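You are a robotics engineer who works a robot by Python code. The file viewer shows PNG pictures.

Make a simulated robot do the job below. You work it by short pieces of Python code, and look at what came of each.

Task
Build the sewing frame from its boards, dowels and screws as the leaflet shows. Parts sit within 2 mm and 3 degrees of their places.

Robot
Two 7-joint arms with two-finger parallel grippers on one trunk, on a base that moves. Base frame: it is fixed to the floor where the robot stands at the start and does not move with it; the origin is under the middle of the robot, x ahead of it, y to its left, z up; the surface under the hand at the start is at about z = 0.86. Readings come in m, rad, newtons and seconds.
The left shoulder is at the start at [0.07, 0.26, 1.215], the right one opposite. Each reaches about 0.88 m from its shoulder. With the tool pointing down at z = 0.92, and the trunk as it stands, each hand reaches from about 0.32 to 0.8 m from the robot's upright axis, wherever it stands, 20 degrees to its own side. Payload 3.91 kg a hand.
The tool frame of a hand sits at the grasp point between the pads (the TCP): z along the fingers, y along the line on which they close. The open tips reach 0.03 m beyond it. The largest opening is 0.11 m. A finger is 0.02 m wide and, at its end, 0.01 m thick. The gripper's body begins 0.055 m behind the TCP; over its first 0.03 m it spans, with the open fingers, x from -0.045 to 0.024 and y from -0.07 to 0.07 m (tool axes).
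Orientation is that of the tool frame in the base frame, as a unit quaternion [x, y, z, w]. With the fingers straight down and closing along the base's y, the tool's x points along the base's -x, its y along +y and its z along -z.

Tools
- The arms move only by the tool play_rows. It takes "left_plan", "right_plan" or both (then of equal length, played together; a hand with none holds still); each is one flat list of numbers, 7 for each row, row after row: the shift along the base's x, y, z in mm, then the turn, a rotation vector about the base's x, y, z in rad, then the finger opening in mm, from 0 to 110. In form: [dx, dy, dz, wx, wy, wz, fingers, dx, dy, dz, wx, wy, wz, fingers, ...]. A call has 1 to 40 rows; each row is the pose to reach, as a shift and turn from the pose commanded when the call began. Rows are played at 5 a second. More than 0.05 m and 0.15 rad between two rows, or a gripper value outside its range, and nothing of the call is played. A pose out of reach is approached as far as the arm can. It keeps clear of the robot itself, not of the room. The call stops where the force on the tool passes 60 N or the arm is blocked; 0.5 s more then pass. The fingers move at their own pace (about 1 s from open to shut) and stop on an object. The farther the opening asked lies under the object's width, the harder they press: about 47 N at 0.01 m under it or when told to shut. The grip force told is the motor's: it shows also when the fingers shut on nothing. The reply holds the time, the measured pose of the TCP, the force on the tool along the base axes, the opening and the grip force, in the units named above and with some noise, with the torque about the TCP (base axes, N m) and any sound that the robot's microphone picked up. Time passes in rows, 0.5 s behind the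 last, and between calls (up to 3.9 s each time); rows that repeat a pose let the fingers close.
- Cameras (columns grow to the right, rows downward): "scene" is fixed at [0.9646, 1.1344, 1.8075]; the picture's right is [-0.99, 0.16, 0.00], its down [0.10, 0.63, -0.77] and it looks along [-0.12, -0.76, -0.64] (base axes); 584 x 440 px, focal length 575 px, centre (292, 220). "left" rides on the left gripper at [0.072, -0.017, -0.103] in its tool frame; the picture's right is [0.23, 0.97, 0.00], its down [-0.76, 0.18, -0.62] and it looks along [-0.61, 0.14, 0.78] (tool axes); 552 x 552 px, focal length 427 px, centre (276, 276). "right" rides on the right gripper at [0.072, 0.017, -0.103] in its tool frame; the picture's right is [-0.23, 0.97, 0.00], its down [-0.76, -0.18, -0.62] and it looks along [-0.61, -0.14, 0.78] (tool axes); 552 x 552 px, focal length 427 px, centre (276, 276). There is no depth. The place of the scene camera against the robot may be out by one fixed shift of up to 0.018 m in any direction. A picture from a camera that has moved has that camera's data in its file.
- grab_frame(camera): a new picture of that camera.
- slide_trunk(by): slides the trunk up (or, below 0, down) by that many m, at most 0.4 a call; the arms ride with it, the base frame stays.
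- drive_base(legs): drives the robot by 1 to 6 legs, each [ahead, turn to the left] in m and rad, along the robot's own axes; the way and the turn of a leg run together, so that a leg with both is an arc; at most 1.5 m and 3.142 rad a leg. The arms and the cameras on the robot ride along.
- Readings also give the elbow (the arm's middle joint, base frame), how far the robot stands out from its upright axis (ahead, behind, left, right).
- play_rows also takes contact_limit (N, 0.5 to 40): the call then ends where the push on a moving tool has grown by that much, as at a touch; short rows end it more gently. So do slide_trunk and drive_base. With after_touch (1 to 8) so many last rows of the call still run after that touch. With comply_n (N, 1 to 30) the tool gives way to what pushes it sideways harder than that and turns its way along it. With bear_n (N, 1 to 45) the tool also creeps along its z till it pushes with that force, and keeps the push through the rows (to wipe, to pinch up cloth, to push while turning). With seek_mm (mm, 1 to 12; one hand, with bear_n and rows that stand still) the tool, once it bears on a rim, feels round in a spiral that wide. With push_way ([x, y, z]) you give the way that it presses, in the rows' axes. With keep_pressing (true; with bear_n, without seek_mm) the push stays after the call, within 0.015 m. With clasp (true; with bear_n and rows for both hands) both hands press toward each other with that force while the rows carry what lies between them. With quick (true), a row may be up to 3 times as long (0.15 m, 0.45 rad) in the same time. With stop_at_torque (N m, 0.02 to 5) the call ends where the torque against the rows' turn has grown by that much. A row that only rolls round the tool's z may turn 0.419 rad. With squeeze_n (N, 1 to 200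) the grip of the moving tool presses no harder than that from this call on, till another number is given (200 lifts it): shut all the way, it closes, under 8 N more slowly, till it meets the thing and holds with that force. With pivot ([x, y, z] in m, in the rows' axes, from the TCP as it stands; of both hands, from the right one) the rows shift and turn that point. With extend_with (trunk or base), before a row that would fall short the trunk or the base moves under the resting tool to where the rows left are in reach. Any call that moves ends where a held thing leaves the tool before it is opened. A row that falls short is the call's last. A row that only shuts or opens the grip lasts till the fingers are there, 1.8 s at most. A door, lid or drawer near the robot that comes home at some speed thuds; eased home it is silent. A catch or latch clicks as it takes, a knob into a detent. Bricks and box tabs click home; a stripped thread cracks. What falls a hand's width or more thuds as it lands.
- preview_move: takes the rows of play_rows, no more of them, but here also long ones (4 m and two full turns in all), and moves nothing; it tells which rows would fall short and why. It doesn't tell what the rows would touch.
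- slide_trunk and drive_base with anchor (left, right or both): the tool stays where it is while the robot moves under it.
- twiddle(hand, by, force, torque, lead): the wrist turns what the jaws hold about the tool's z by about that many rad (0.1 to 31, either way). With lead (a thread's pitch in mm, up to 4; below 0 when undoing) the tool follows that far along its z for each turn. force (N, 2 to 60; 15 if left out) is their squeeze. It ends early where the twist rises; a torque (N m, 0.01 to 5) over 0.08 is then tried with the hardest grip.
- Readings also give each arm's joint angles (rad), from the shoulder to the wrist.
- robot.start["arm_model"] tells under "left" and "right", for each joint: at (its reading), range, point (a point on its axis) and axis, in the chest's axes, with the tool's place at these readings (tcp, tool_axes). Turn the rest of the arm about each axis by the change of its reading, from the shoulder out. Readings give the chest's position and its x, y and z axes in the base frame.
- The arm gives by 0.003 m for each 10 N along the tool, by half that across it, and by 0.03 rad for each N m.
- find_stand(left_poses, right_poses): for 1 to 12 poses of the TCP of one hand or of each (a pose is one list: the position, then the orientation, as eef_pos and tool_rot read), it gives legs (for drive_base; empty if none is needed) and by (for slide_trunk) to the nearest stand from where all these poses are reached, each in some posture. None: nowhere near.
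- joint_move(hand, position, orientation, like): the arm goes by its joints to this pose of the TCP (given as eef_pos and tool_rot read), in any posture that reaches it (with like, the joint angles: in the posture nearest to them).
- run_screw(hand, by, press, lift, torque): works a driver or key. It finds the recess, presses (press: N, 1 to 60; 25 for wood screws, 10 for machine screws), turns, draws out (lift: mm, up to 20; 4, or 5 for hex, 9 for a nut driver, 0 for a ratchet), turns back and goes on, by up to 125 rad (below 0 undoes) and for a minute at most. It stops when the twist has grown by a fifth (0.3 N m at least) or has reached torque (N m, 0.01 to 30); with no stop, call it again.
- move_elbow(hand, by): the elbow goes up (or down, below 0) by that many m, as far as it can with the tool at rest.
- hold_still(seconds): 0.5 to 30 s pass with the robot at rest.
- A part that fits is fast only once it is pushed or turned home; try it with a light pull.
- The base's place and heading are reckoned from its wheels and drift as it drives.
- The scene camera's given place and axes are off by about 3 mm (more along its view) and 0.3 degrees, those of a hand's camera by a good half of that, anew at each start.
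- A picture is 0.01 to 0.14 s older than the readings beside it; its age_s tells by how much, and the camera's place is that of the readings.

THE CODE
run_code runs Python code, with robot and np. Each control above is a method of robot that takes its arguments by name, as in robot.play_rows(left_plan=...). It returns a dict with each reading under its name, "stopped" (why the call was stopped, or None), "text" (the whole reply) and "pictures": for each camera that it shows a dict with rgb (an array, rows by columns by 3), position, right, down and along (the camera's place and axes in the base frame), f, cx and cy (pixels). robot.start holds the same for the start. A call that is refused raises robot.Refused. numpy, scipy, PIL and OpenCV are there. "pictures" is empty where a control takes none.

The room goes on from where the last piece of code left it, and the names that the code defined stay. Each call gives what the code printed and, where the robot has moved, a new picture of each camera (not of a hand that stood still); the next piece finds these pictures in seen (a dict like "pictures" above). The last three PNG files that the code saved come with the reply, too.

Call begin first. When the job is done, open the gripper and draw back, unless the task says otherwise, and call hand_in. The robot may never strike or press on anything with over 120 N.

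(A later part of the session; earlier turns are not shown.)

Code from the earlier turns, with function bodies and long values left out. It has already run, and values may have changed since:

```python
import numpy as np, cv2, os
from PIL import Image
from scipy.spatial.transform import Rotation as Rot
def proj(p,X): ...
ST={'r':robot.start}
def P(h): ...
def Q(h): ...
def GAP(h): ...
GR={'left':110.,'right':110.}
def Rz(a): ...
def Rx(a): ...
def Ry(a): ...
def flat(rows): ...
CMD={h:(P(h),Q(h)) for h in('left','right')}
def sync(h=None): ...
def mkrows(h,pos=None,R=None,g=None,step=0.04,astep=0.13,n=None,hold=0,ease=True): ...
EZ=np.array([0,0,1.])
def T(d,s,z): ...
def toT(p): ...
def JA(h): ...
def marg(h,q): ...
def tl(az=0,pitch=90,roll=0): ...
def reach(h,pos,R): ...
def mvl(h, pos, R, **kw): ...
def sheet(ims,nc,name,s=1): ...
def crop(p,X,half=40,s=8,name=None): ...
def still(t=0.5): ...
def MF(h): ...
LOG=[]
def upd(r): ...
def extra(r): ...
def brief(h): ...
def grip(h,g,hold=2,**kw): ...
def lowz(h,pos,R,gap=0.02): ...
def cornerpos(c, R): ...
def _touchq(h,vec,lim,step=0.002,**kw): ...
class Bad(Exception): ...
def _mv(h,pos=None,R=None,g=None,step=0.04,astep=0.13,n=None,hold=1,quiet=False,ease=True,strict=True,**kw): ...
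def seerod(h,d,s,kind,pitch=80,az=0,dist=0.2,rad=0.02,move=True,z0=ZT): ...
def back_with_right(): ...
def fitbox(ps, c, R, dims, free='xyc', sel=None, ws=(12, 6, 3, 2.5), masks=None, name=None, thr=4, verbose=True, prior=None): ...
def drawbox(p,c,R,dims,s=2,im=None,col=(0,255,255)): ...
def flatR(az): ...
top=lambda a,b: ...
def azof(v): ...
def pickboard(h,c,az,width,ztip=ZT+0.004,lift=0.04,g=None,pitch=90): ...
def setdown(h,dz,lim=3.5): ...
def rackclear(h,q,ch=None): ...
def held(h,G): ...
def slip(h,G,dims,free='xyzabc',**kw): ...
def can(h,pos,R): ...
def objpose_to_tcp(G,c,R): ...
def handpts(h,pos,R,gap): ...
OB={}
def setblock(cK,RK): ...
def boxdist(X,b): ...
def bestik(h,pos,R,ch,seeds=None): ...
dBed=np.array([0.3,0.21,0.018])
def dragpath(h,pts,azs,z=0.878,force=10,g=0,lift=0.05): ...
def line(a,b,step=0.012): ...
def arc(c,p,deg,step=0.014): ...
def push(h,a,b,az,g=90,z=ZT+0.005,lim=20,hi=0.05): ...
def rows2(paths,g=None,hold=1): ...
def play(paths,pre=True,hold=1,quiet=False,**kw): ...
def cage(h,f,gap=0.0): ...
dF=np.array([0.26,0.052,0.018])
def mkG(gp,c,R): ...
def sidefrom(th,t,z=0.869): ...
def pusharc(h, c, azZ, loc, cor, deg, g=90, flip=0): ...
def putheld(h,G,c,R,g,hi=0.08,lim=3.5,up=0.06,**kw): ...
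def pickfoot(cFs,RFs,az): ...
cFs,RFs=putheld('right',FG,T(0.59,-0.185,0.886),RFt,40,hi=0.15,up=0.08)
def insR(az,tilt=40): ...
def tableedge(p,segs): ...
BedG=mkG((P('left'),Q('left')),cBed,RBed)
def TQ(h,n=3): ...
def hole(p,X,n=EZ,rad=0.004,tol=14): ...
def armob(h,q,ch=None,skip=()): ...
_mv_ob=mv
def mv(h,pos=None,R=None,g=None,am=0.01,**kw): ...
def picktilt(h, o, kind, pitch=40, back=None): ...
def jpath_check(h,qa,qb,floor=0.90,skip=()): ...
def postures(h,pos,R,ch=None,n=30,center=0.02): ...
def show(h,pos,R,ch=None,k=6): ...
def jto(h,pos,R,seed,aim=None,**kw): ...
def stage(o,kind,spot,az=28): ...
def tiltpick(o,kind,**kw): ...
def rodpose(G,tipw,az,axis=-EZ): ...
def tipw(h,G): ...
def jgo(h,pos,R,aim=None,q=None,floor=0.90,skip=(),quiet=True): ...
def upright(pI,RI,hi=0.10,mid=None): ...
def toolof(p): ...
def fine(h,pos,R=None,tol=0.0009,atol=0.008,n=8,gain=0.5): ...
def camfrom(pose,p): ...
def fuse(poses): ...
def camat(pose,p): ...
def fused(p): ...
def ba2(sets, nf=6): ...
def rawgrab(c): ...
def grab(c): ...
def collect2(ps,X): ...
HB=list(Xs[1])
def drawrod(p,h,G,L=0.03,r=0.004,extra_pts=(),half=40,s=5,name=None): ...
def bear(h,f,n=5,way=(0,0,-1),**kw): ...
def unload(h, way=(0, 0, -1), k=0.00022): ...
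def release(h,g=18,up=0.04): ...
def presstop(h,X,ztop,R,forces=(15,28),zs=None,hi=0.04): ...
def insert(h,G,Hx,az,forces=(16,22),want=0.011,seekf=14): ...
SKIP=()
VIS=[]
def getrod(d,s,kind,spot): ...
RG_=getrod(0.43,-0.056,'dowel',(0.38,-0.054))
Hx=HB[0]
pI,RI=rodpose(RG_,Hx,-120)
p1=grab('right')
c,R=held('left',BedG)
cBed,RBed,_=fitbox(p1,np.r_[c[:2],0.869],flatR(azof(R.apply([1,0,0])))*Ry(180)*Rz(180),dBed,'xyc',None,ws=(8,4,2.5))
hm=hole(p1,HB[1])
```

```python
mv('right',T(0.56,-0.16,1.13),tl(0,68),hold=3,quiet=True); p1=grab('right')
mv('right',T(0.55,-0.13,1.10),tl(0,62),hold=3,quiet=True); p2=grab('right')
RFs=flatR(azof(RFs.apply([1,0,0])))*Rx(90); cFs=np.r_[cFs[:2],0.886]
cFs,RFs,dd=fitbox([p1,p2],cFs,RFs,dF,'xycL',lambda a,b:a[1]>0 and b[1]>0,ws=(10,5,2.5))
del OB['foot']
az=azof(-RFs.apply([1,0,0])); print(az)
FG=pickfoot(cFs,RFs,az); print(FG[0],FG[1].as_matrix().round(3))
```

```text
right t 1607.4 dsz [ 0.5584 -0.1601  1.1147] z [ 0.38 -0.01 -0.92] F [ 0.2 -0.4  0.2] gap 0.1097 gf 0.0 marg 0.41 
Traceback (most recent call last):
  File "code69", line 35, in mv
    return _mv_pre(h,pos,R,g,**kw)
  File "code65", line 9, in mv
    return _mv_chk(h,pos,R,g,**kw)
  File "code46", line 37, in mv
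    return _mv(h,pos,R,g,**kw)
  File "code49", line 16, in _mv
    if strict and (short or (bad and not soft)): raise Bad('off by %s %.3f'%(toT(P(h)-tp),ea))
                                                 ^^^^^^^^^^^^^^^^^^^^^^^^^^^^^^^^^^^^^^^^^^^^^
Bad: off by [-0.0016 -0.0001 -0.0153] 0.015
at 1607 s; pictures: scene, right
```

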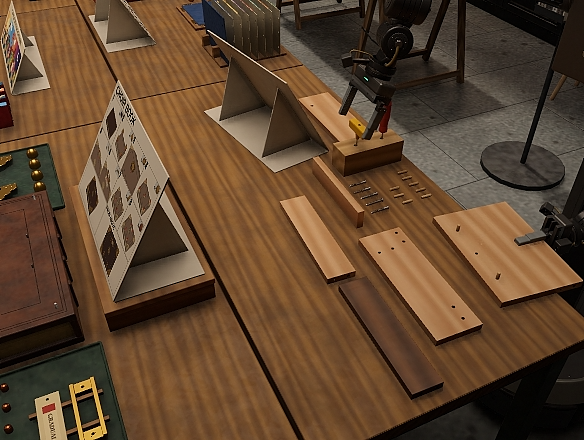

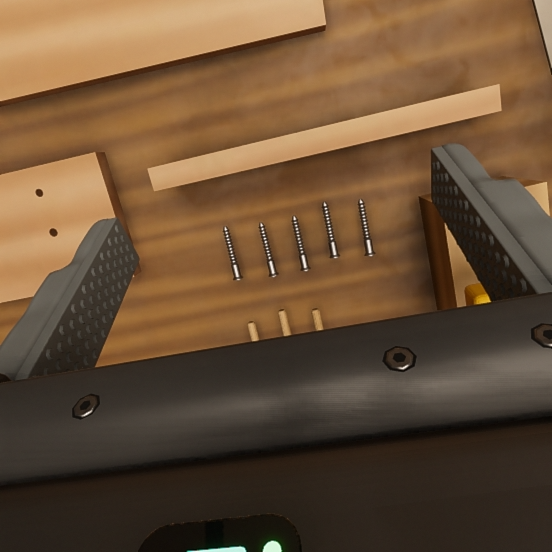

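```python
still(1)
for l in LOG[-5:]: print(l['t'],l['chest position'][2],toT(l['right_eef_pos']),toT(l['left_eef_pos']),toT(l['left_force']).round(1),l['right_joint angles'],extra(l))
zs=np.array([(l['t'],l['chest position'][2]) for l in LOG]); j=np.where(np.abs(np.diff(zs[:,1]))>0.008)[0]; print([(zs[i+1,0],round(zs[i+1,1]-zs[i,1],3)) for i in j][-25:])
```

```text
1600.7 1.3351 [0.4201 0.0993 1.0662] [0.2581 0.1655 0.8692] [-0.6 -0.2 -3.5] [1.766, 0.023, -1.939, 1.414, -1.255, 0.248, 1.056] 
1604.2 1.332 [0.3988 0.1015 1.0483] [0.2581 0.1655 0.8692] [-0.3 -0.6 -3. ] [1.876, 0.016, -2.143, 1.826, -0.972, -0.195, 0.044] 
1604.7 1.332 [0.3988 0.1015 1.0483] [0.2581 0.1655 0.8692] [ 0.1  0.9 -2.8] [1.876, 0.016, -2.143, 1.826, -0.972, -0.194, 0.044] 
1607.4 1.3361 [ 0.5584 -0.1601  1.1147] [0.258  0.1656 0.8691] [-1.2  0.6 -2.6] [1.948, 0.606, -2.154, 1.644, -1.051, -0.093, -0.368] 
1608.4 1.3361 [ 0.5583 -0.1598  1.1146] [0.258  0.1656 0.8691] [ 0.5 -0.  -2.3] [1.946, 0.604, -2.154, 1.646, -1.051, -0.093, -0.368] 
[(np.float64(476.7), np.float64(0.008)), (np.float64(561.6), np.float64(0.044)), (np.float64(568.2), np.float64(-0.031)), (np.float64(800.3), np.float64(0.011)), (np.float64(865.7), np.float64(-0.051)), (np.float64(927.5), np.float64(0.009)), (np.float64(968.6), np.float64(-0.084)), (np.float64(983.7), np.float64(-0.008)), (np.float64(1027.8), np.float64(0.053)), (np.float64(1097.0), np.float64(0.048)), (np.float64(1121.0), np.float64(-0.06)), (np.float64(1218.0), np.float64(0.059)), (np.float64(1318.5), np.float64(-0.032))]
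at 1608 s; pictures: scene
```

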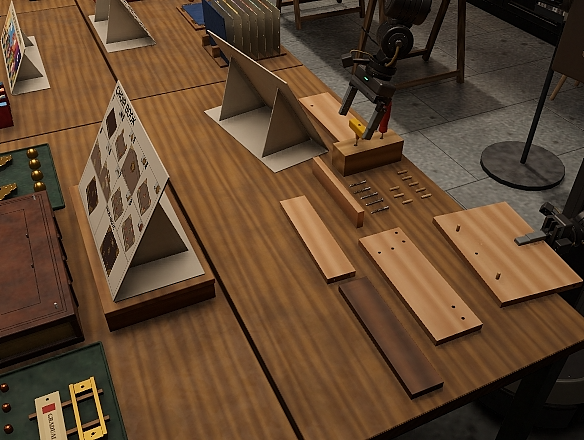

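```python
def _mv(h,pos=None,R=None,g=None,step=0.04,astep=0.13,n=None,hold=1,quiet=False,ease=True,strict=True,**kw):
    rows=mkrows(h,pos,R,g,step,astep,n,hold,ease)
    assert len(rows)<=40,len(rows)
    soft=any(k in kw for k in('contact_limit','bear_n','comply_n'))
    r=upd(robot.play_rows(**{h+'_plan':flat(rows)},**kw))
    if g is not None: GR[h]=g
    tp=CMD[h][0] if pos is None else np.array(pos,float); tR=CMD[h][1] if R is None else R
    dp=P(h)-tp; dw=(Q(h)*tR.inv()).as_rotvec(); e=np.linalg.norm(dp); ea=np.linalg.norm(dw); short='out of reach' in r['text']
    bad=bool(r['stopped']) or short or e>0.03 or ea>0.15
    if bad or 'bear_n' in kw or 'comply_n' in kw: sync(h)
    elif pos is None and R is None: pass
    elif e>0.005 or ea>0.025:
        still(); sync(h)
    elif hold>=2:
        k=0.7 if e>0.0028 else 0.3; CMD[h]=(tp+k*dp,Rot.from_rotvec((0.7 if ea>0.008 else 0.3)*dw)*tR)
    else: CMD[h]=(tp,tR)
    if not quiet or (bad and not soft): brief(h)
    if extra(r) and not(quiet and 'as much as was asked' in extra(r)): print('>>',extra(r))
    if strict and (short or (bad and not soft)): raise Bad('off by %s %.3f'%(toT(P(h)-tp),ea))
    return r
def fine(h,pos,R=None,tol=0.0009,atol=0.007,n=6,gain=None):
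    pos=np.array(pos,float); R=CMD[h][1] if R is None else R
    for i in range(n):
        if np.linalg.norm(pos-P(h))<tol and (R*Q(h).inv()).magnitude()<atol: break
        _mv(h,pos,R,n=1,hold=4,quiet=True)
    return (toT(P(h)-pos)*1000).round(1)
def lift(h,dz,step=0.015,way=EZ):
    # leave a contact and find the commanded pose again
    rows=mkrows(h,CMD[h][0]+np.array(way)*dz,step=step,hold=3); upd(robot.play_rows(**{h+'_plan':flat(rows)})); still(); sync(h)
def release(h,g=18,up=0.045):
    grip(h,GAP(h)*1000+5,hold=1); grip(h,g,hold=0); lift(h,up)
def presstop(h,X,ztop,R,forces=(15,28),zs=None,hi=0.04,**kw):
    pos=cornerpos(np.r_[X[:2],ztop],R); zs=X[2] if zs is None else zs
    mv(h,pos+EZ*hi,R,g=0,quiet=True,floor=0.87,hold=2,**kw); mv(h,pos+EZ*0.008,R,quiet=True,floor=0.87,hold=3,**kw)
    r=_touchq(h,[0,0,-0.022],3,step=0.001); still(); out=[round(float(lowz(h,P(h),Q(h))-zs)*1000,1)]
    for f in forces:
        bear(h,f,7); out.append((round(float(MF(h)[2])),round(float(lowz(h,P(h),Q(h))-zs)*1000,1)))
    lift(h,0.045); print('top stands',out); return out
sync('right')
mv('right',T(0.56,-0.16,1.13),tl(0,68),hold=3,quiet=True); p1=grab('right')
mv('right',T(0.55,-0.15,1.11),tl(0,62),hold=3,quiet=True); p2=grab('right')
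RFs=flatR(azof(RFs.apply([1,0,0])))*Rx(90); cFs=np.r_[cFs[:2],0.886]
cFs,RFs,dd=fitbox([p1,p2],cFs,RFs,dF,'xycL',lambda a,b:a[1]>0 and b[1]>0,ws=(10,5,2.5))
del OB['foot']
az=azof(-RFs.apply([1,0,0])); print(az)
FG=pickfoot(cFs,RFs,az); print(FG[0],FG[1].as_matrix().round(3))
```

```text
box c [ 0.592  -0.1818  0.886 ] x [ 0.0066 -1.     -0.    ] dims [259.  52.  18.] n 173 med 0.23 inl 0.98
90.3768551200847
gap 0.0175
[0.0004 0.     0.0209] [[-1.     0.006 -0.004]
 [ 0.004 -0.002 -1.   ]
 [-0.006 -1.     0.002]]
at 1628 s; pictures: scene, right
```

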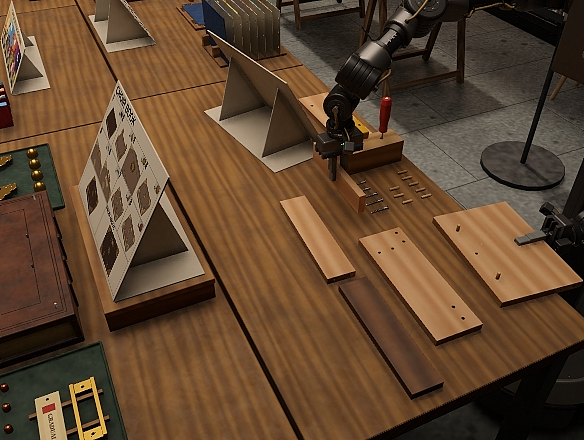

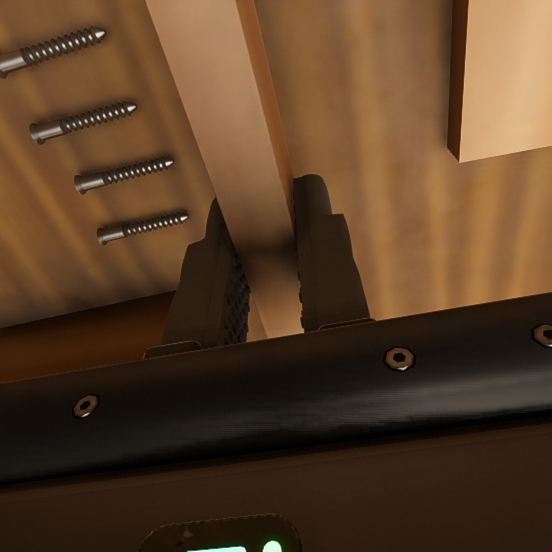

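```python
def alignG(G,k):
    # the pads make the object's axis k parallel to the tool's y
    a=G[1].as_matrix()[:,k]; t=np.array([0,np.sign(a[1]),0]); return (G[0],Rot.from_rotvec(np.cross(a,t))*G[1])
FG=alignG(FG,2)
hc=(hm+HB[1])/2; azH=azof(HB[0]-HB[2]); print(azH,azof(RBed.apply([1,0,0])))
azH=(azH+azof(RBed.apply([1,0,0])))/2
cT=hc+EZ*0.026; RT=flatR(azH+180)*Rx(90); pF,RFt=objpose_to_tcp(FG,cT,RT)
mv('right',T(0.56,-0.12,1.03),quiet=True); mv('right',pF+EZ*0.08,RFt,quiet=True,hold=2)
mv('right',pF+EZ*0.022,RFt,quiet=True,hold=3,step=0.02); print(fine('right',pF+EZ*0.022,RFt),marg('right',JA('right')),np.degrees(toT((Q('right')*RFt.inv()).as_rotvec())).round(2))
pl=grab('left'); Image.fromarray(np.clip(255*(drawbox(pl,*held('right',FG),dF)/255.)**0.6,0,255).astype(np.uint8)).resize((828,600)).save('a.png')
```

```text
84.76272927677923 84.89321923164715
[-0.5  0.3  0.4] 0.25343000000000004 [-0.12 -0.09 -0.23]
at 1634 s; pictures: scene, right, a.png
```

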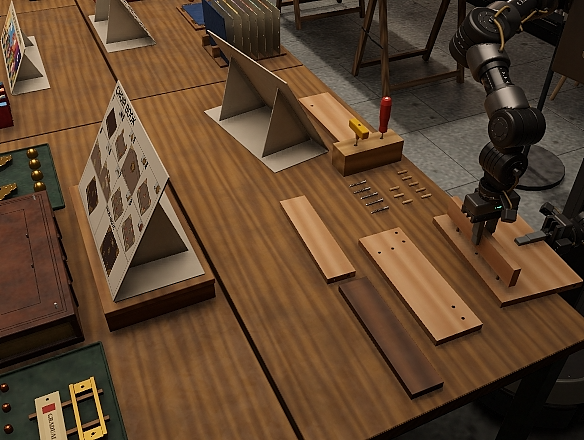

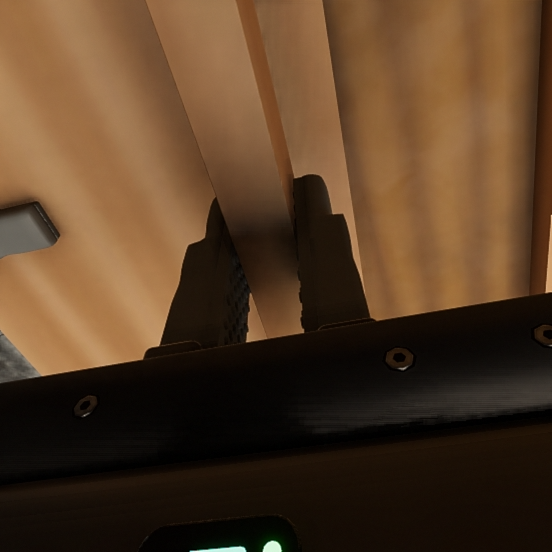

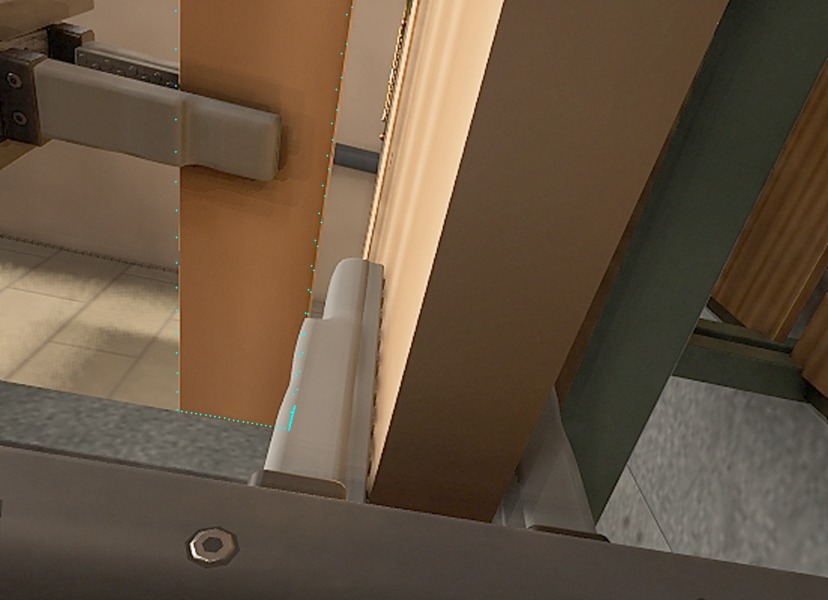

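```python
def rep(h,tgt,Rt):
    still(); print('above seat mm',(toT(P(h)-tgt)*1000).round(1),'deg',np.degrees(toT((Q(h)*Rt.inv()).as_rotvec())).round(2),'F',toT(MF(h)).round(1),'T',toT(ST['r'][h+'_wrist_torque']).round(2))
r=_touchq('right',[0,0,-0.014],8,step=0.001); rep('right',pF,RFt)
```

```text
above seat mm [-0.2  0.1 15.4] deg [-0.09  0.07 -0.14] F [-1.2 -0.8 -2. ] T [ 0.04 -0.02  0.07]
at 1637 s; pictures: scene, right
```

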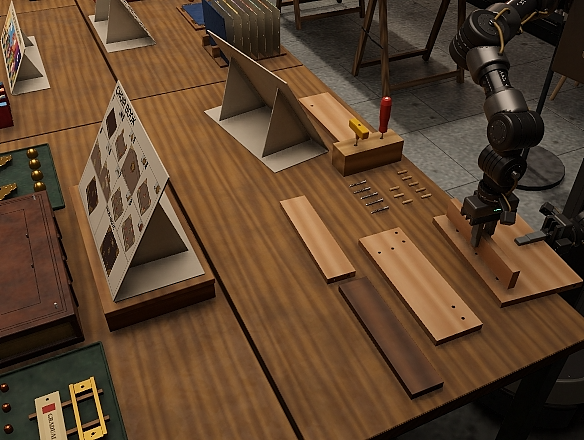

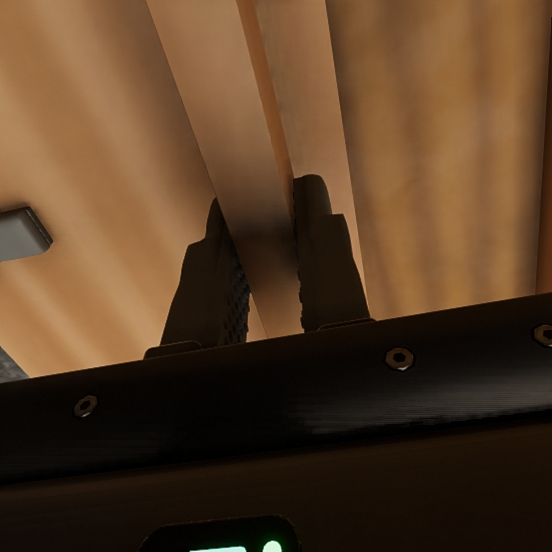

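```python
for f in(14,24,32,40):
    r=bear('right',f,7); rep('right',pF,RFt)
    if extra(r): print(extra(r))
    if P('right')[2]-pF[2]<0.0003 and f>=32: break
pl=grab('left'); Image.fromarray(np.clip(255*(drawbox(pl,*held('right',FG),dF)/255.)**0.6,0,255).astype(np.uint8)).resize((828,600)).save('a.png')
```

```text
above seat mm [-0.4  0.2 10.9] deg [-0.09  0.07  0.02] F [-2.2 -1.7 10.7] T [-0.03  0.12  0.1 ]
above seat mm [ 0.3 -0.2 10.9] deg [0.07 0.04 0.18] F [-3.7 -2.4 21.3] T [0.09 0.08 0.05]
above seat mm [1.  1.1 9.9] deg [0.07 0.04 0.18] F [-4.8 -3.9 29.7] T [-0.07  0.16  0.05]
above seat mm [-0.5  0.1  9.1] deg [ 0.14 -0.06  0.18] F [-5.9 -6.1 37.5] T [-0.    0.22  0.1 ]
at 1646 s; pictures: scene, right, a.png
```

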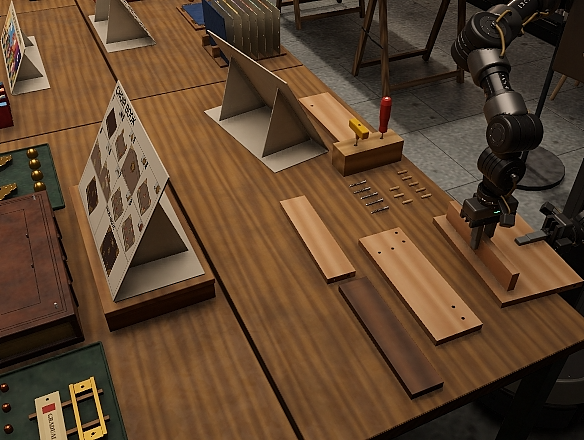

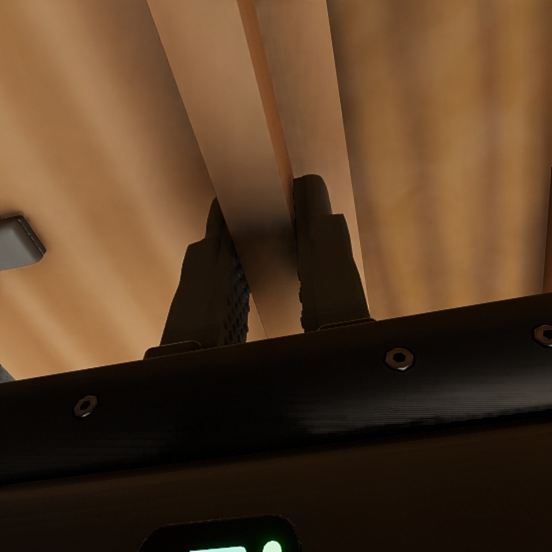

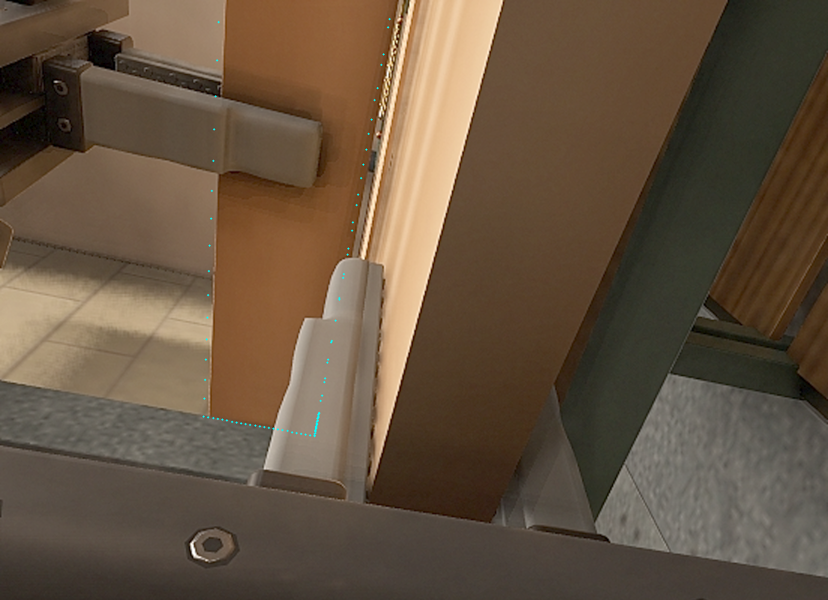

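```python
release('right',g=30,up=0.07)
def pressat(h,X,ztop,R,f=42,zs=0.93,n=8,**kw):
    pos=cornerpos(np.r_[X[:2],ztop],R)
    mv(h,pos+EZ*0.03,R,g=0,quiet=True,floor=0.87,hold=2,**kw); mv(h,pos+EZ*0.008,R,quiet=True,floor=0.87,hold=2,**kw)
    r=_touchq(h,[0,0,-0.024],3,step=0.0015); still(); z0=lowz(h,P(h),Q(h))
    bear(h,f,n); z1=lowz(h,P(h),Q(h)); Fz=toT(MF(h)).round(0); lift(h,0.05)
    print('press: %.1f -> %.1f'%((z0-zs)*1000,(z1-zs)*1000),Fz); return z1
Rp=tl(-105,112)
mv('right',T(0.42,0.10,1.05),tl(0,90),g=0,quiet=True); mv('right',T(0.41,0.08,1.03),Rp,quiet=True)
zt=[0.937,0.937]
for k in range(2):
    for i,X in enumerate((HB[2],HB[0])): zt[i]=pressat('right',X,zt[i],Rp,f=36 if k==0 else 44)
pl=grab('left'); Image.fromarray(np.clip(255*(drawbox(pl,cT,RT,dF)/255.)**0.6,0,255).astype(np.uint8)).resize((828,600)).save('a.png')
```

```text
press: 8.4 -> 6.6 [-2. -5. 27.]
press: 8.1 -> 5.0 [ 0. -2. 26.]
press: 5.6 -> 4.1 [-2. -5. 30.]
press: 4.6 -> 2.4 [ 0. -3. 30.]
at 1698 s; pictures: scene, right, a.png
```

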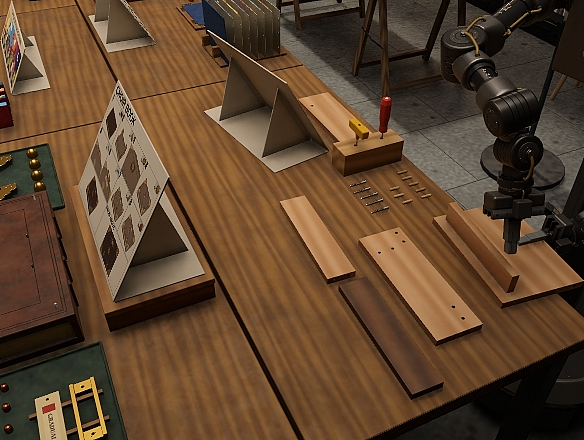

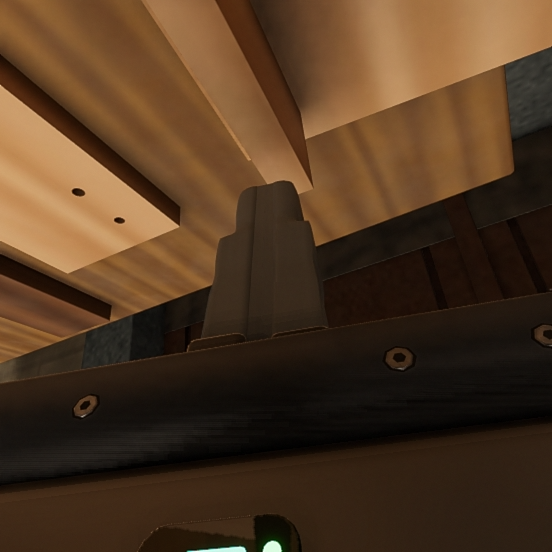

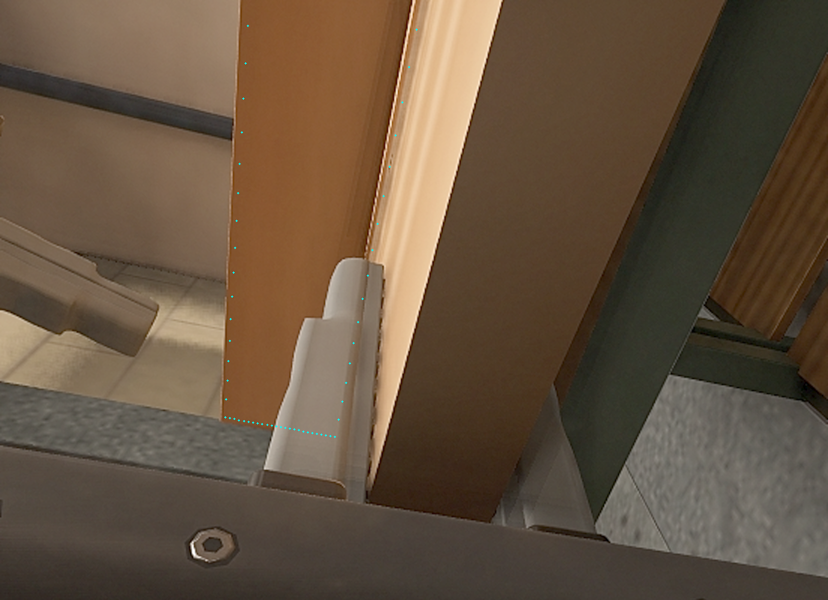

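```python
for k in range(2):
    for i,X in enumerate((HB[2],HB[0])): zt[i]=pressat('right',X,zt[i],Rp,f=45,n=18)
pressat('right',hc,0.931,tl(-100,95),f=45,n=18)
pl=grab('left'); Image.fromarray(np.clip(255*(drawbox(pl,cT,RT,dF)/255.)**0.6,0,255).astype(np.uint8)[:650,250:650]).save('a.png')
```

```text
press: 3.1 -> 1.9 [-3. -7. 39.]
press: 2.6 -> -0.8 [-0. -4. 39.]
press: 1.2 -> 1.0 [-3. -5. 39.]
press: 1.0 -> -0.3 [-1. -4. 39.]
press: -0.1 -> -0.3 [-2. -4. 40.]
at 1755 s; pictures: scene, right, a.png
```

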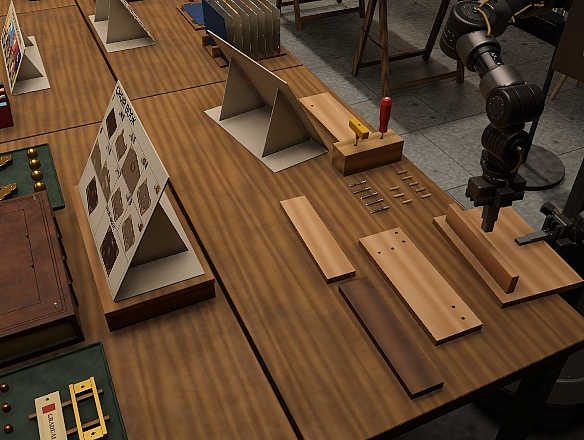

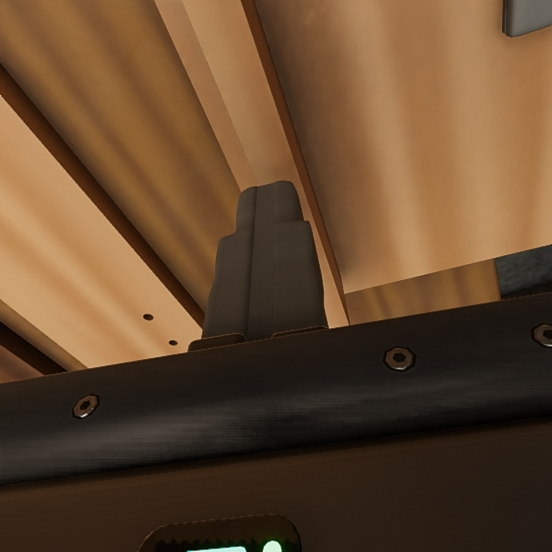

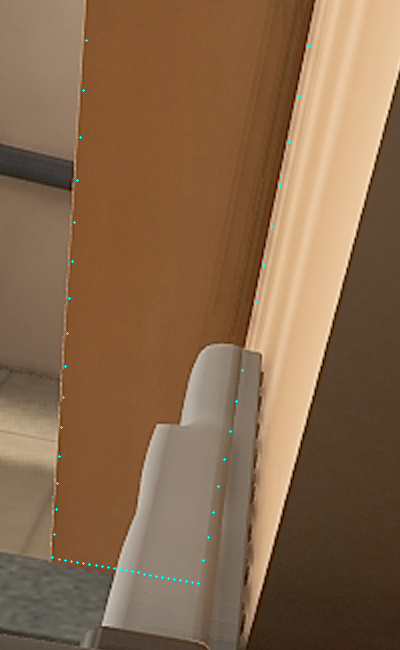

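```python
mv('right',T(0.42,0.03,1.12),tl(-50,88),quiet=True); mv('right',T(0.42,-0.2,1.2),tl(0,78),g=110,quiet=True)
sync('left'); lift('left',0.03,step=0.01)
mv('left',T(0.33,0.165,1.06),tl(-7,0,-270),step=0.025,quiet=True,skip='all')
for ro in(-180,-90): mv('left',None,tl(-7,0,ro),astep=0.08,skip='all',hold=2); print(JA('left'),toT(ST['r']['left_wrist_torque']))
RU=tl(-8,0,-90); pU=T(0.285,0.165,0.921)
mv('left',pU+EZ*0.012,RU,step=0.02,skip='all',floor=0.8,hold=3,quiet=True); print(fine('left',pU+EZ*0.012,RU)); print(TQ('left'))
r=_touchq('left',[0,0,-0.02],4,step=0.001); print(toT(P('left')),toT(Q('left').as_matrix().T).round(3),TQ('left'))
```

```text
left t 1769.5 dsz [0.3301 0.1661 1.0611] z [ 0.99 -0.12 -0.  ] F [-0.1 -0.7 -9.7] gap 0.0179 gf 47.1 marg 0.38 
[-0.12   0.044 -0.698  2.138  0.426 -0.396 -0.215] [0.1082 0.7175 0.04  ]
left t 1774.8 dsz [0.3307 0.1661 1.0605] z [ 0.99 -0.12 -0.  ] F [ 0.1 -0.3 -8.9] gap 0.0179 gf 46.7 marg 0.38 
[-0.054  0.113 -0.808  2.131  0.553 -0.4   -1.761] [0.1094 0.7587 0.02  ]
[-0.7  0.  -0.2]
(array([ 0.3,  0.1, -9.3]), array([ 0.13,  0.72, -0.  ]))
[0.2852 0.1654 0.9198] [[ 0.143  0.99   0.001]
 [-0.02   0.002  1.   ]
 [ 0.989 -0.143  0.02 ]] (array([-0.7, -0.1, -5.9]), array([-0.06,  0.27, -0.08]))
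at 1790 s; pictures: scene, right, left
```

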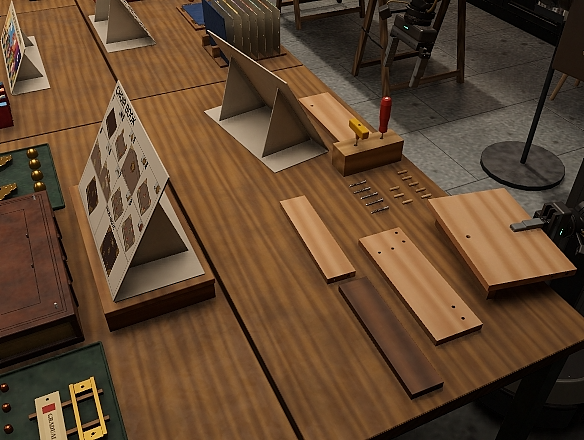

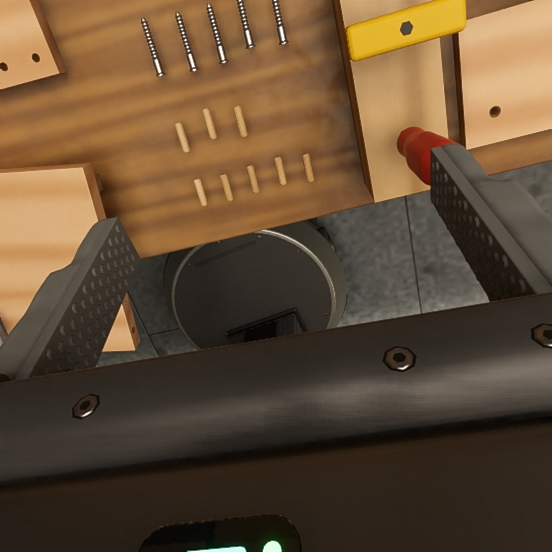

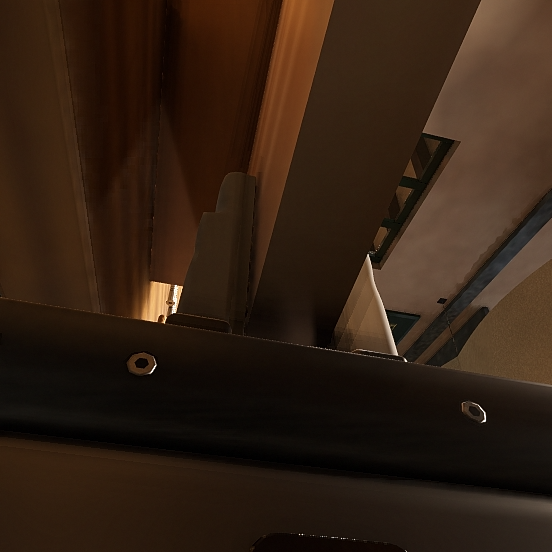

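```python
_mv('left',CMD['left'][0]+EZ*0.0015,Rot.from_rotvec(Q('left').apply([1,0,0])*0.02)*CMD['left'][1],n=1,hold=1,quiet=True); print(TQ('left'),toT(P('left')),toT(Q('left').apply([0,0,1])))
c,R=held('left',BedG); OB['bed']=(c,R,dBed)
mvl('right',T(0.42,0.08,1.16),tl(30,72),hold=3,quiet=True); p1=grab('right')
c1,R1,_=fitbox(p1,c,R,dBed,'xyzabc',None,ws=(8,4,2.5)); print((toT(c1-c)*1000).round(1),toT(R1.apply([0,0,1])))
mvl('right',T(0.42,0.12,1.03),tl(30,72),hold=3,quiet=True); p2=grab('right')
Xh=c1+R1.apply([0,0.074,0.009]); h1=hole(p1,Xh,rad=0.005); h2=hole(p2,Xh,rad=0.005); print(toT(Xh),toT(h1-Xh)*1000,toT(h2-Xh)*1000)
_=crop(p2,Xh,25,8,'a.png')
```

```text
(array([ 1.5, -1.3, -3.5]), array([-0.1 , -0.16,  0.01])) [0.2853 0.1639 0.9196] [ 0.9898 -0.1424  0.009 ]
box c [0.3491 0.1546 0.9208] x [-0.1494 -0.9888  0.0008] dims [300. 210.  18.] n 138 med 0.21 inl 0.78
[ 1.1 -0.7  0.6] [-0.0004  0.0009  1.    ]
[0.4223 0.1436 0.9298] [ 0.0112 -0.1868  0.    ] [-0.1861 -0.7821  0.    ]
at 1798 s; pictures: scene, right, a.png
```

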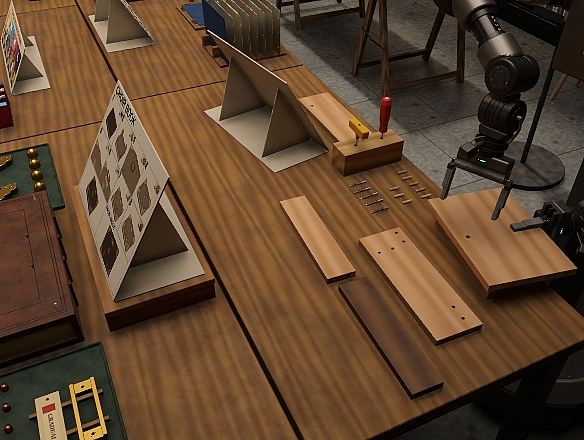

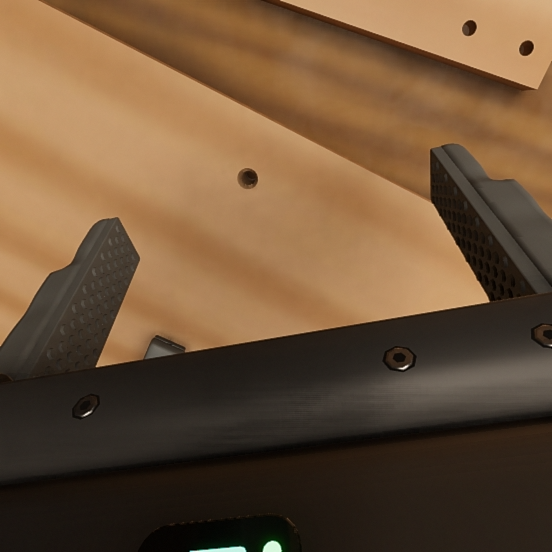

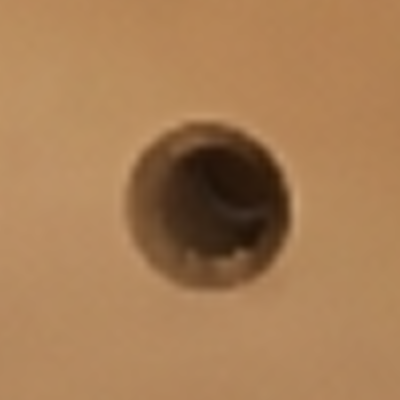

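```python
import time, inspect
from PIL import Image
p=grab('scene'); Image.fromarray(p['rgb']).resize((1168,880),Image.LANCZOS).save('scene.png')
```

```text
at 1798 s; pictures: scene.png
```

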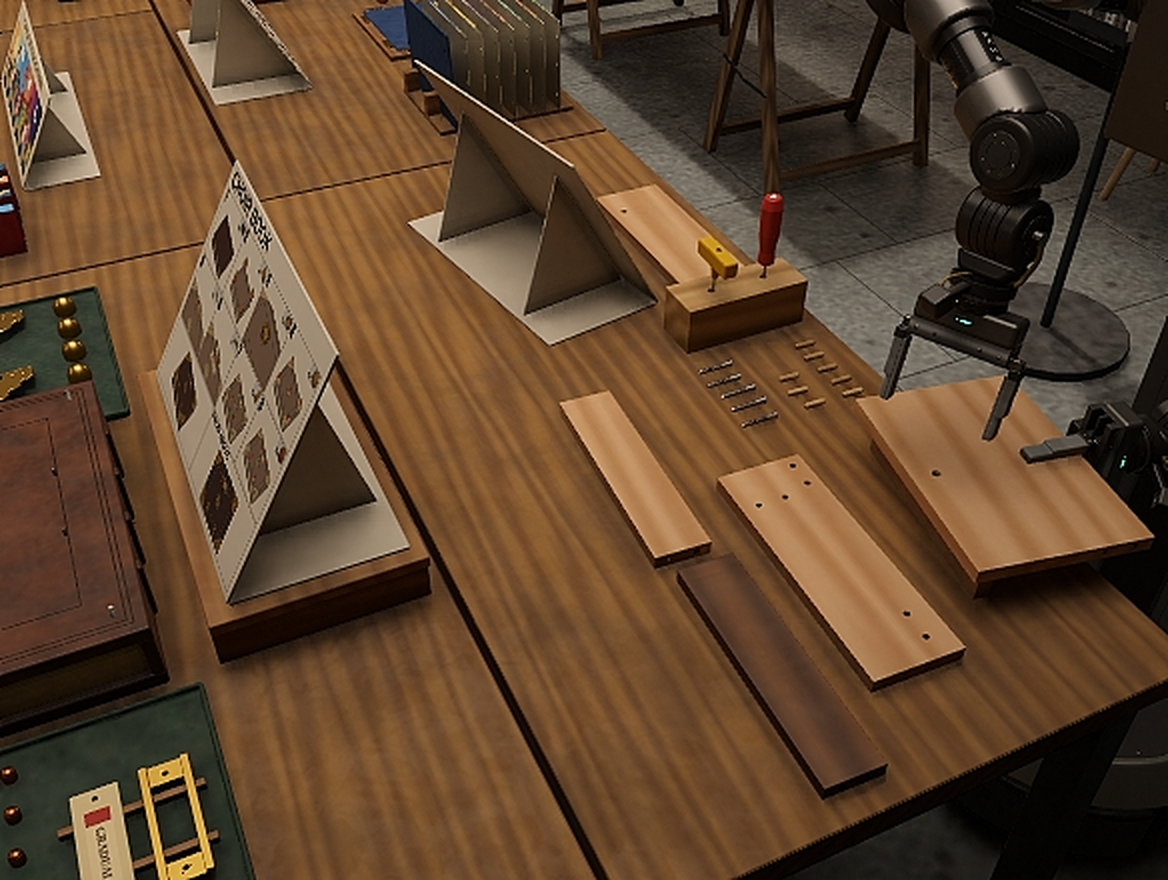

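```python
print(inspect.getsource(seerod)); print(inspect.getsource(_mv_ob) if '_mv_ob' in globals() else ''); print(OB.keys(), SKIP)
print({k:(toT(v[0]).round(3),v[2]) if len(v)>2 else v for k,v in OB.items()})
mvl('right',T(0.42,-0.05,1.06),tl(0,75),quiet=True)
o=seerod('right',0.51,-0.093,'screw',pitch=75,dist=0.22,rad=0.013)
Image.fromarray(o['vis']).save('v.png')
```

```text
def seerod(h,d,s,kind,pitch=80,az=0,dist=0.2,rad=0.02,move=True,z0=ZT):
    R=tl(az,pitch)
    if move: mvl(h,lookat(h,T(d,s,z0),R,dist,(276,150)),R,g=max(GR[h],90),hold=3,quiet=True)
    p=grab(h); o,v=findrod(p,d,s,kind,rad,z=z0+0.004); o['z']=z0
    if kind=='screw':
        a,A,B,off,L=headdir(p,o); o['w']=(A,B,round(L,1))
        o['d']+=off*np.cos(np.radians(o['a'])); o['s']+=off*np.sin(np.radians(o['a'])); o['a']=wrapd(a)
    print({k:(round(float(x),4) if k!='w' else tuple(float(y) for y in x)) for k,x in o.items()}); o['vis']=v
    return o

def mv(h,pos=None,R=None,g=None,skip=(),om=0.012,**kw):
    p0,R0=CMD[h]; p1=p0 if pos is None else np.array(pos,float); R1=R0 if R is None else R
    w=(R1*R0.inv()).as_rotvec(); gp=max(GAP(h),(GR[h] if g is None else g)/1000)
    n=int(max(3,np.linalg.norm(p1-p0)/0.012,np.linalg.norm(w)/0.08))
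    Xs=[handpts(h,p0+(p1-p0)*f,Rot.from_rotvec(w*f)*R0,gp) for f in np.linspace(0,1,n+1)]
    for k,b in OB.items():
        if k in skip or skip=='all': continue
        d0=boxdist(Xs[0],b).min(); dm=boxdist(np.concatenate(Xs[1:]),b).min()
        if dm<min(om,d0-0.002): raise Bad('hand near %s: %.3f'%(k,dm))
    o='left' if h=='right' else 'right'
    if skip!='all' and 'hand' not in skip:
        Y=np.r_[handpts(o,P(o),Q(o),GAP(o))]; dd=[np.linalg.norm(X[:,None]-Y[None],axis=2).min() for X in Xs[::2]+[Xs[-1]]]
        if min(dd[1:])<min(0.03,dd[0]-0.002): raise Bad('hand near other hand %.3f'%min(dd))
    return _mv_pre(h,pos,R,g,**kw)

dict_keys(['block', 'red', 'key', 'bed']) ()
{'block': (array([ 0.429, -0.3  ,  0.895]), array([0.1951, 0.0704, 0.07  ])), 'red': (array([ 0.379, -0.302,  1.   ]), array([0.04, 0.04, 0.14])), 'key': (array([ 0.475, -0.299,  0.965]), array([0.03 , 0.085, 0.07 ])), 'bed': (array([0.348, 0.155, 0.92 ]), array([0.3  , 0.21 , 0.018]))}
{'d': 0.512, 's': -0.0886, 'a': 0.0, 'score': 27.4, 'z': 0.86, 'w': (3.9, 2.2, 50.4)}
at 1803 s; pictures: scene, right, v.png
```

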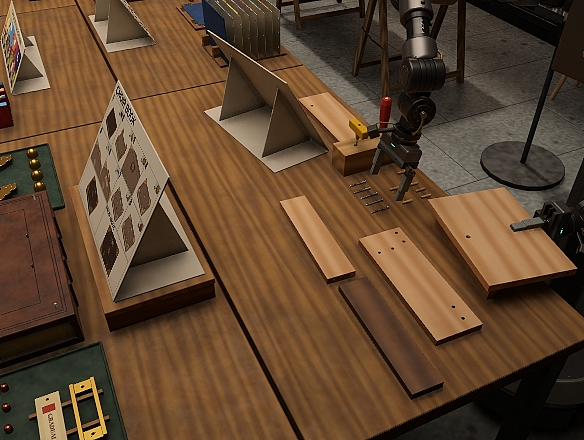

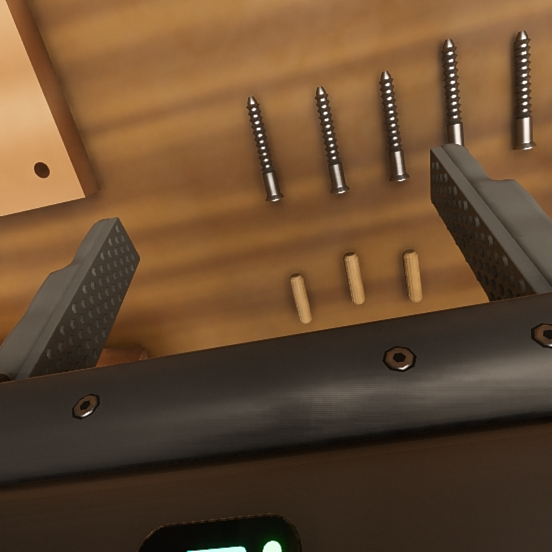

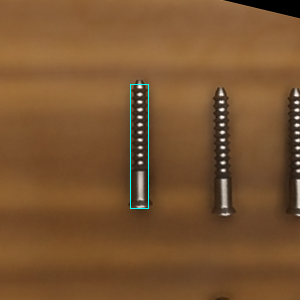

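```python
o=stage(o,'screw',(0.38,-0.054)); Image.fromarray(o['vis']).save('v.png')
```

```text
pick: err [ 2.7 -2.1 -0.3] tip z 0.8597 gap 0.0051 0.0051
place: gap 0.0051 tip z 0.8608
{'d': 0.3787, 's': -0.0527, 'a': 29.0, 'score': 26.4, 'z': 0.86, 'w': (3.6, 2.2, 50.6)}
at 1821 s; pictures: scene, right, v.png
```

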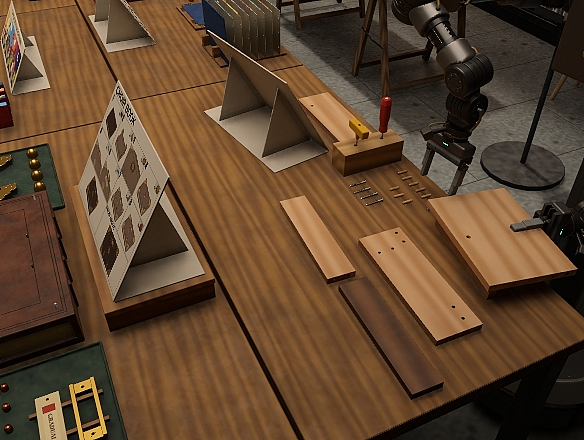

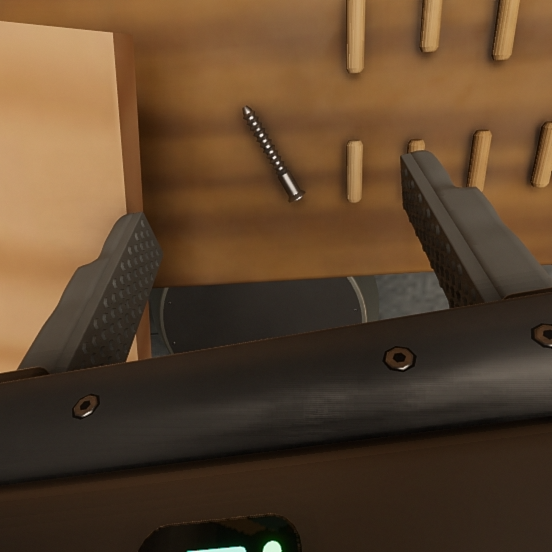

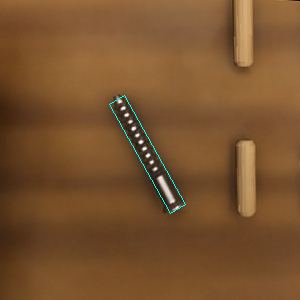

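```python
G=tiltpick(o,'screw'); mv('right',CMD['right'][0]+T(0.02,0,0.05),quiet=True)
p=grab('right'); drawrod(p,'right',G,r=0.0035,half=70,s=4,name='v.png')
```

```text
lateral -0.4 tip z 0.8597 0.8613 gap 0.0053 tip [16.5  0.  57.7] [0.643 0.    0.766]
at 1842 s; pictures: scene, right, v.png
```

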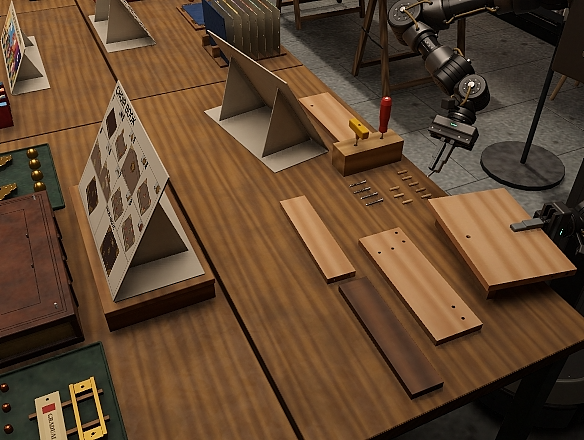

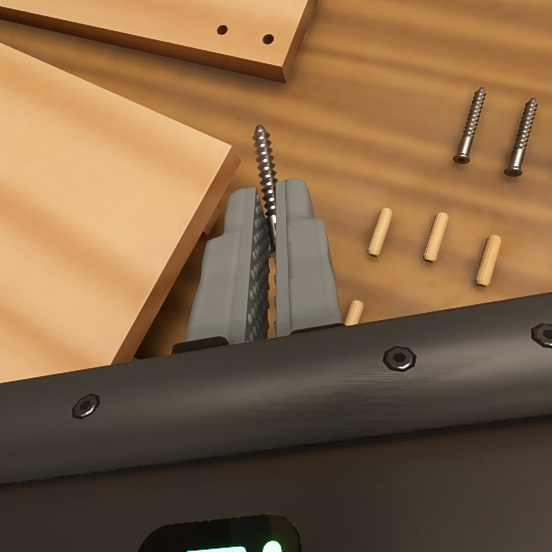

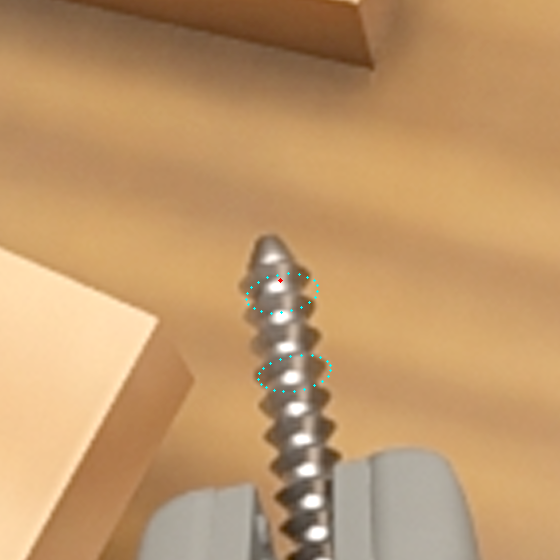

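```python
for az in(-120,-110,-130,-100,-140):
    pI,RI=rodpose(G,Xh,az); print(az,reach('right',pI,RI),reach('right',pI+EZ*0.1,RI), toT(RI.apply([0,0,1])).round(2))
pI,RI=rodpose(G,Xh,-120)
upright(pI,RI)
mv('right',pI+EZ*0.02,RI,quiet=True,hold=3)
pr=grab('right'); pl=grab('left')
sheet([drawrod(pr,'right',G,r=0.0035,half=70,s=4,extra_pts=[Xh]),drawrod(pl,'right',G,r=0.0035,half=70,s=4,extra_pts=[Xh])],2,'v.png')
```

```text
-120 True True [ 0.32  0.56 -0.77]
-110 True True [ 0.22  0.6  -0.77]
-130 True True [ 0.41  0.49 -0.77]
-100 True False [ 0.11  0.63 -0.77]
-140 True True [ 0.49  0.41 -0.77]
at 1850 s; pictures: scene, right, v.png
```

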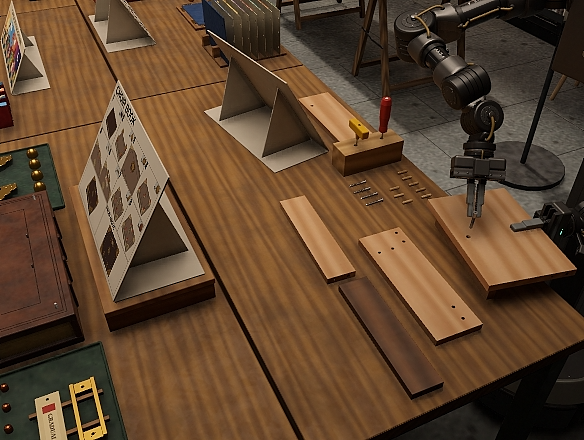

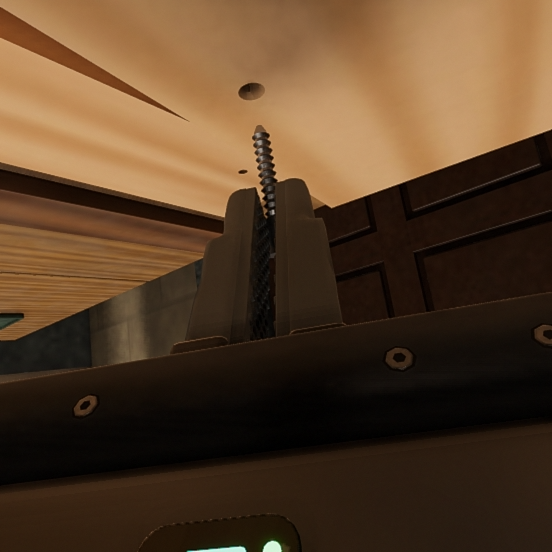

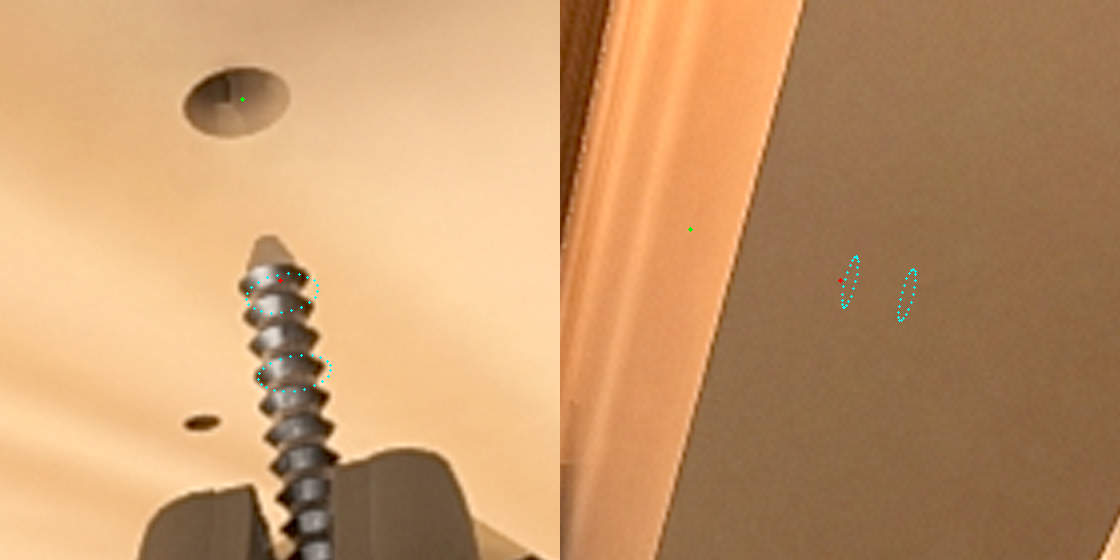

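```python
ps=grab('scene')
Image.fromarray(pl['rgb']).save('l.png'); print(proj(pl,Xh),proj(pl,tipw('right',G)))
drawrod(ps,'right',G,r=0.0035,half=30,s=10,extra_pts=[Xh],name='v.png')
```

```text
[291.186  113.2778] [328.5096 125.9874]
at 1850 s; pictures: l.png, v.png
```

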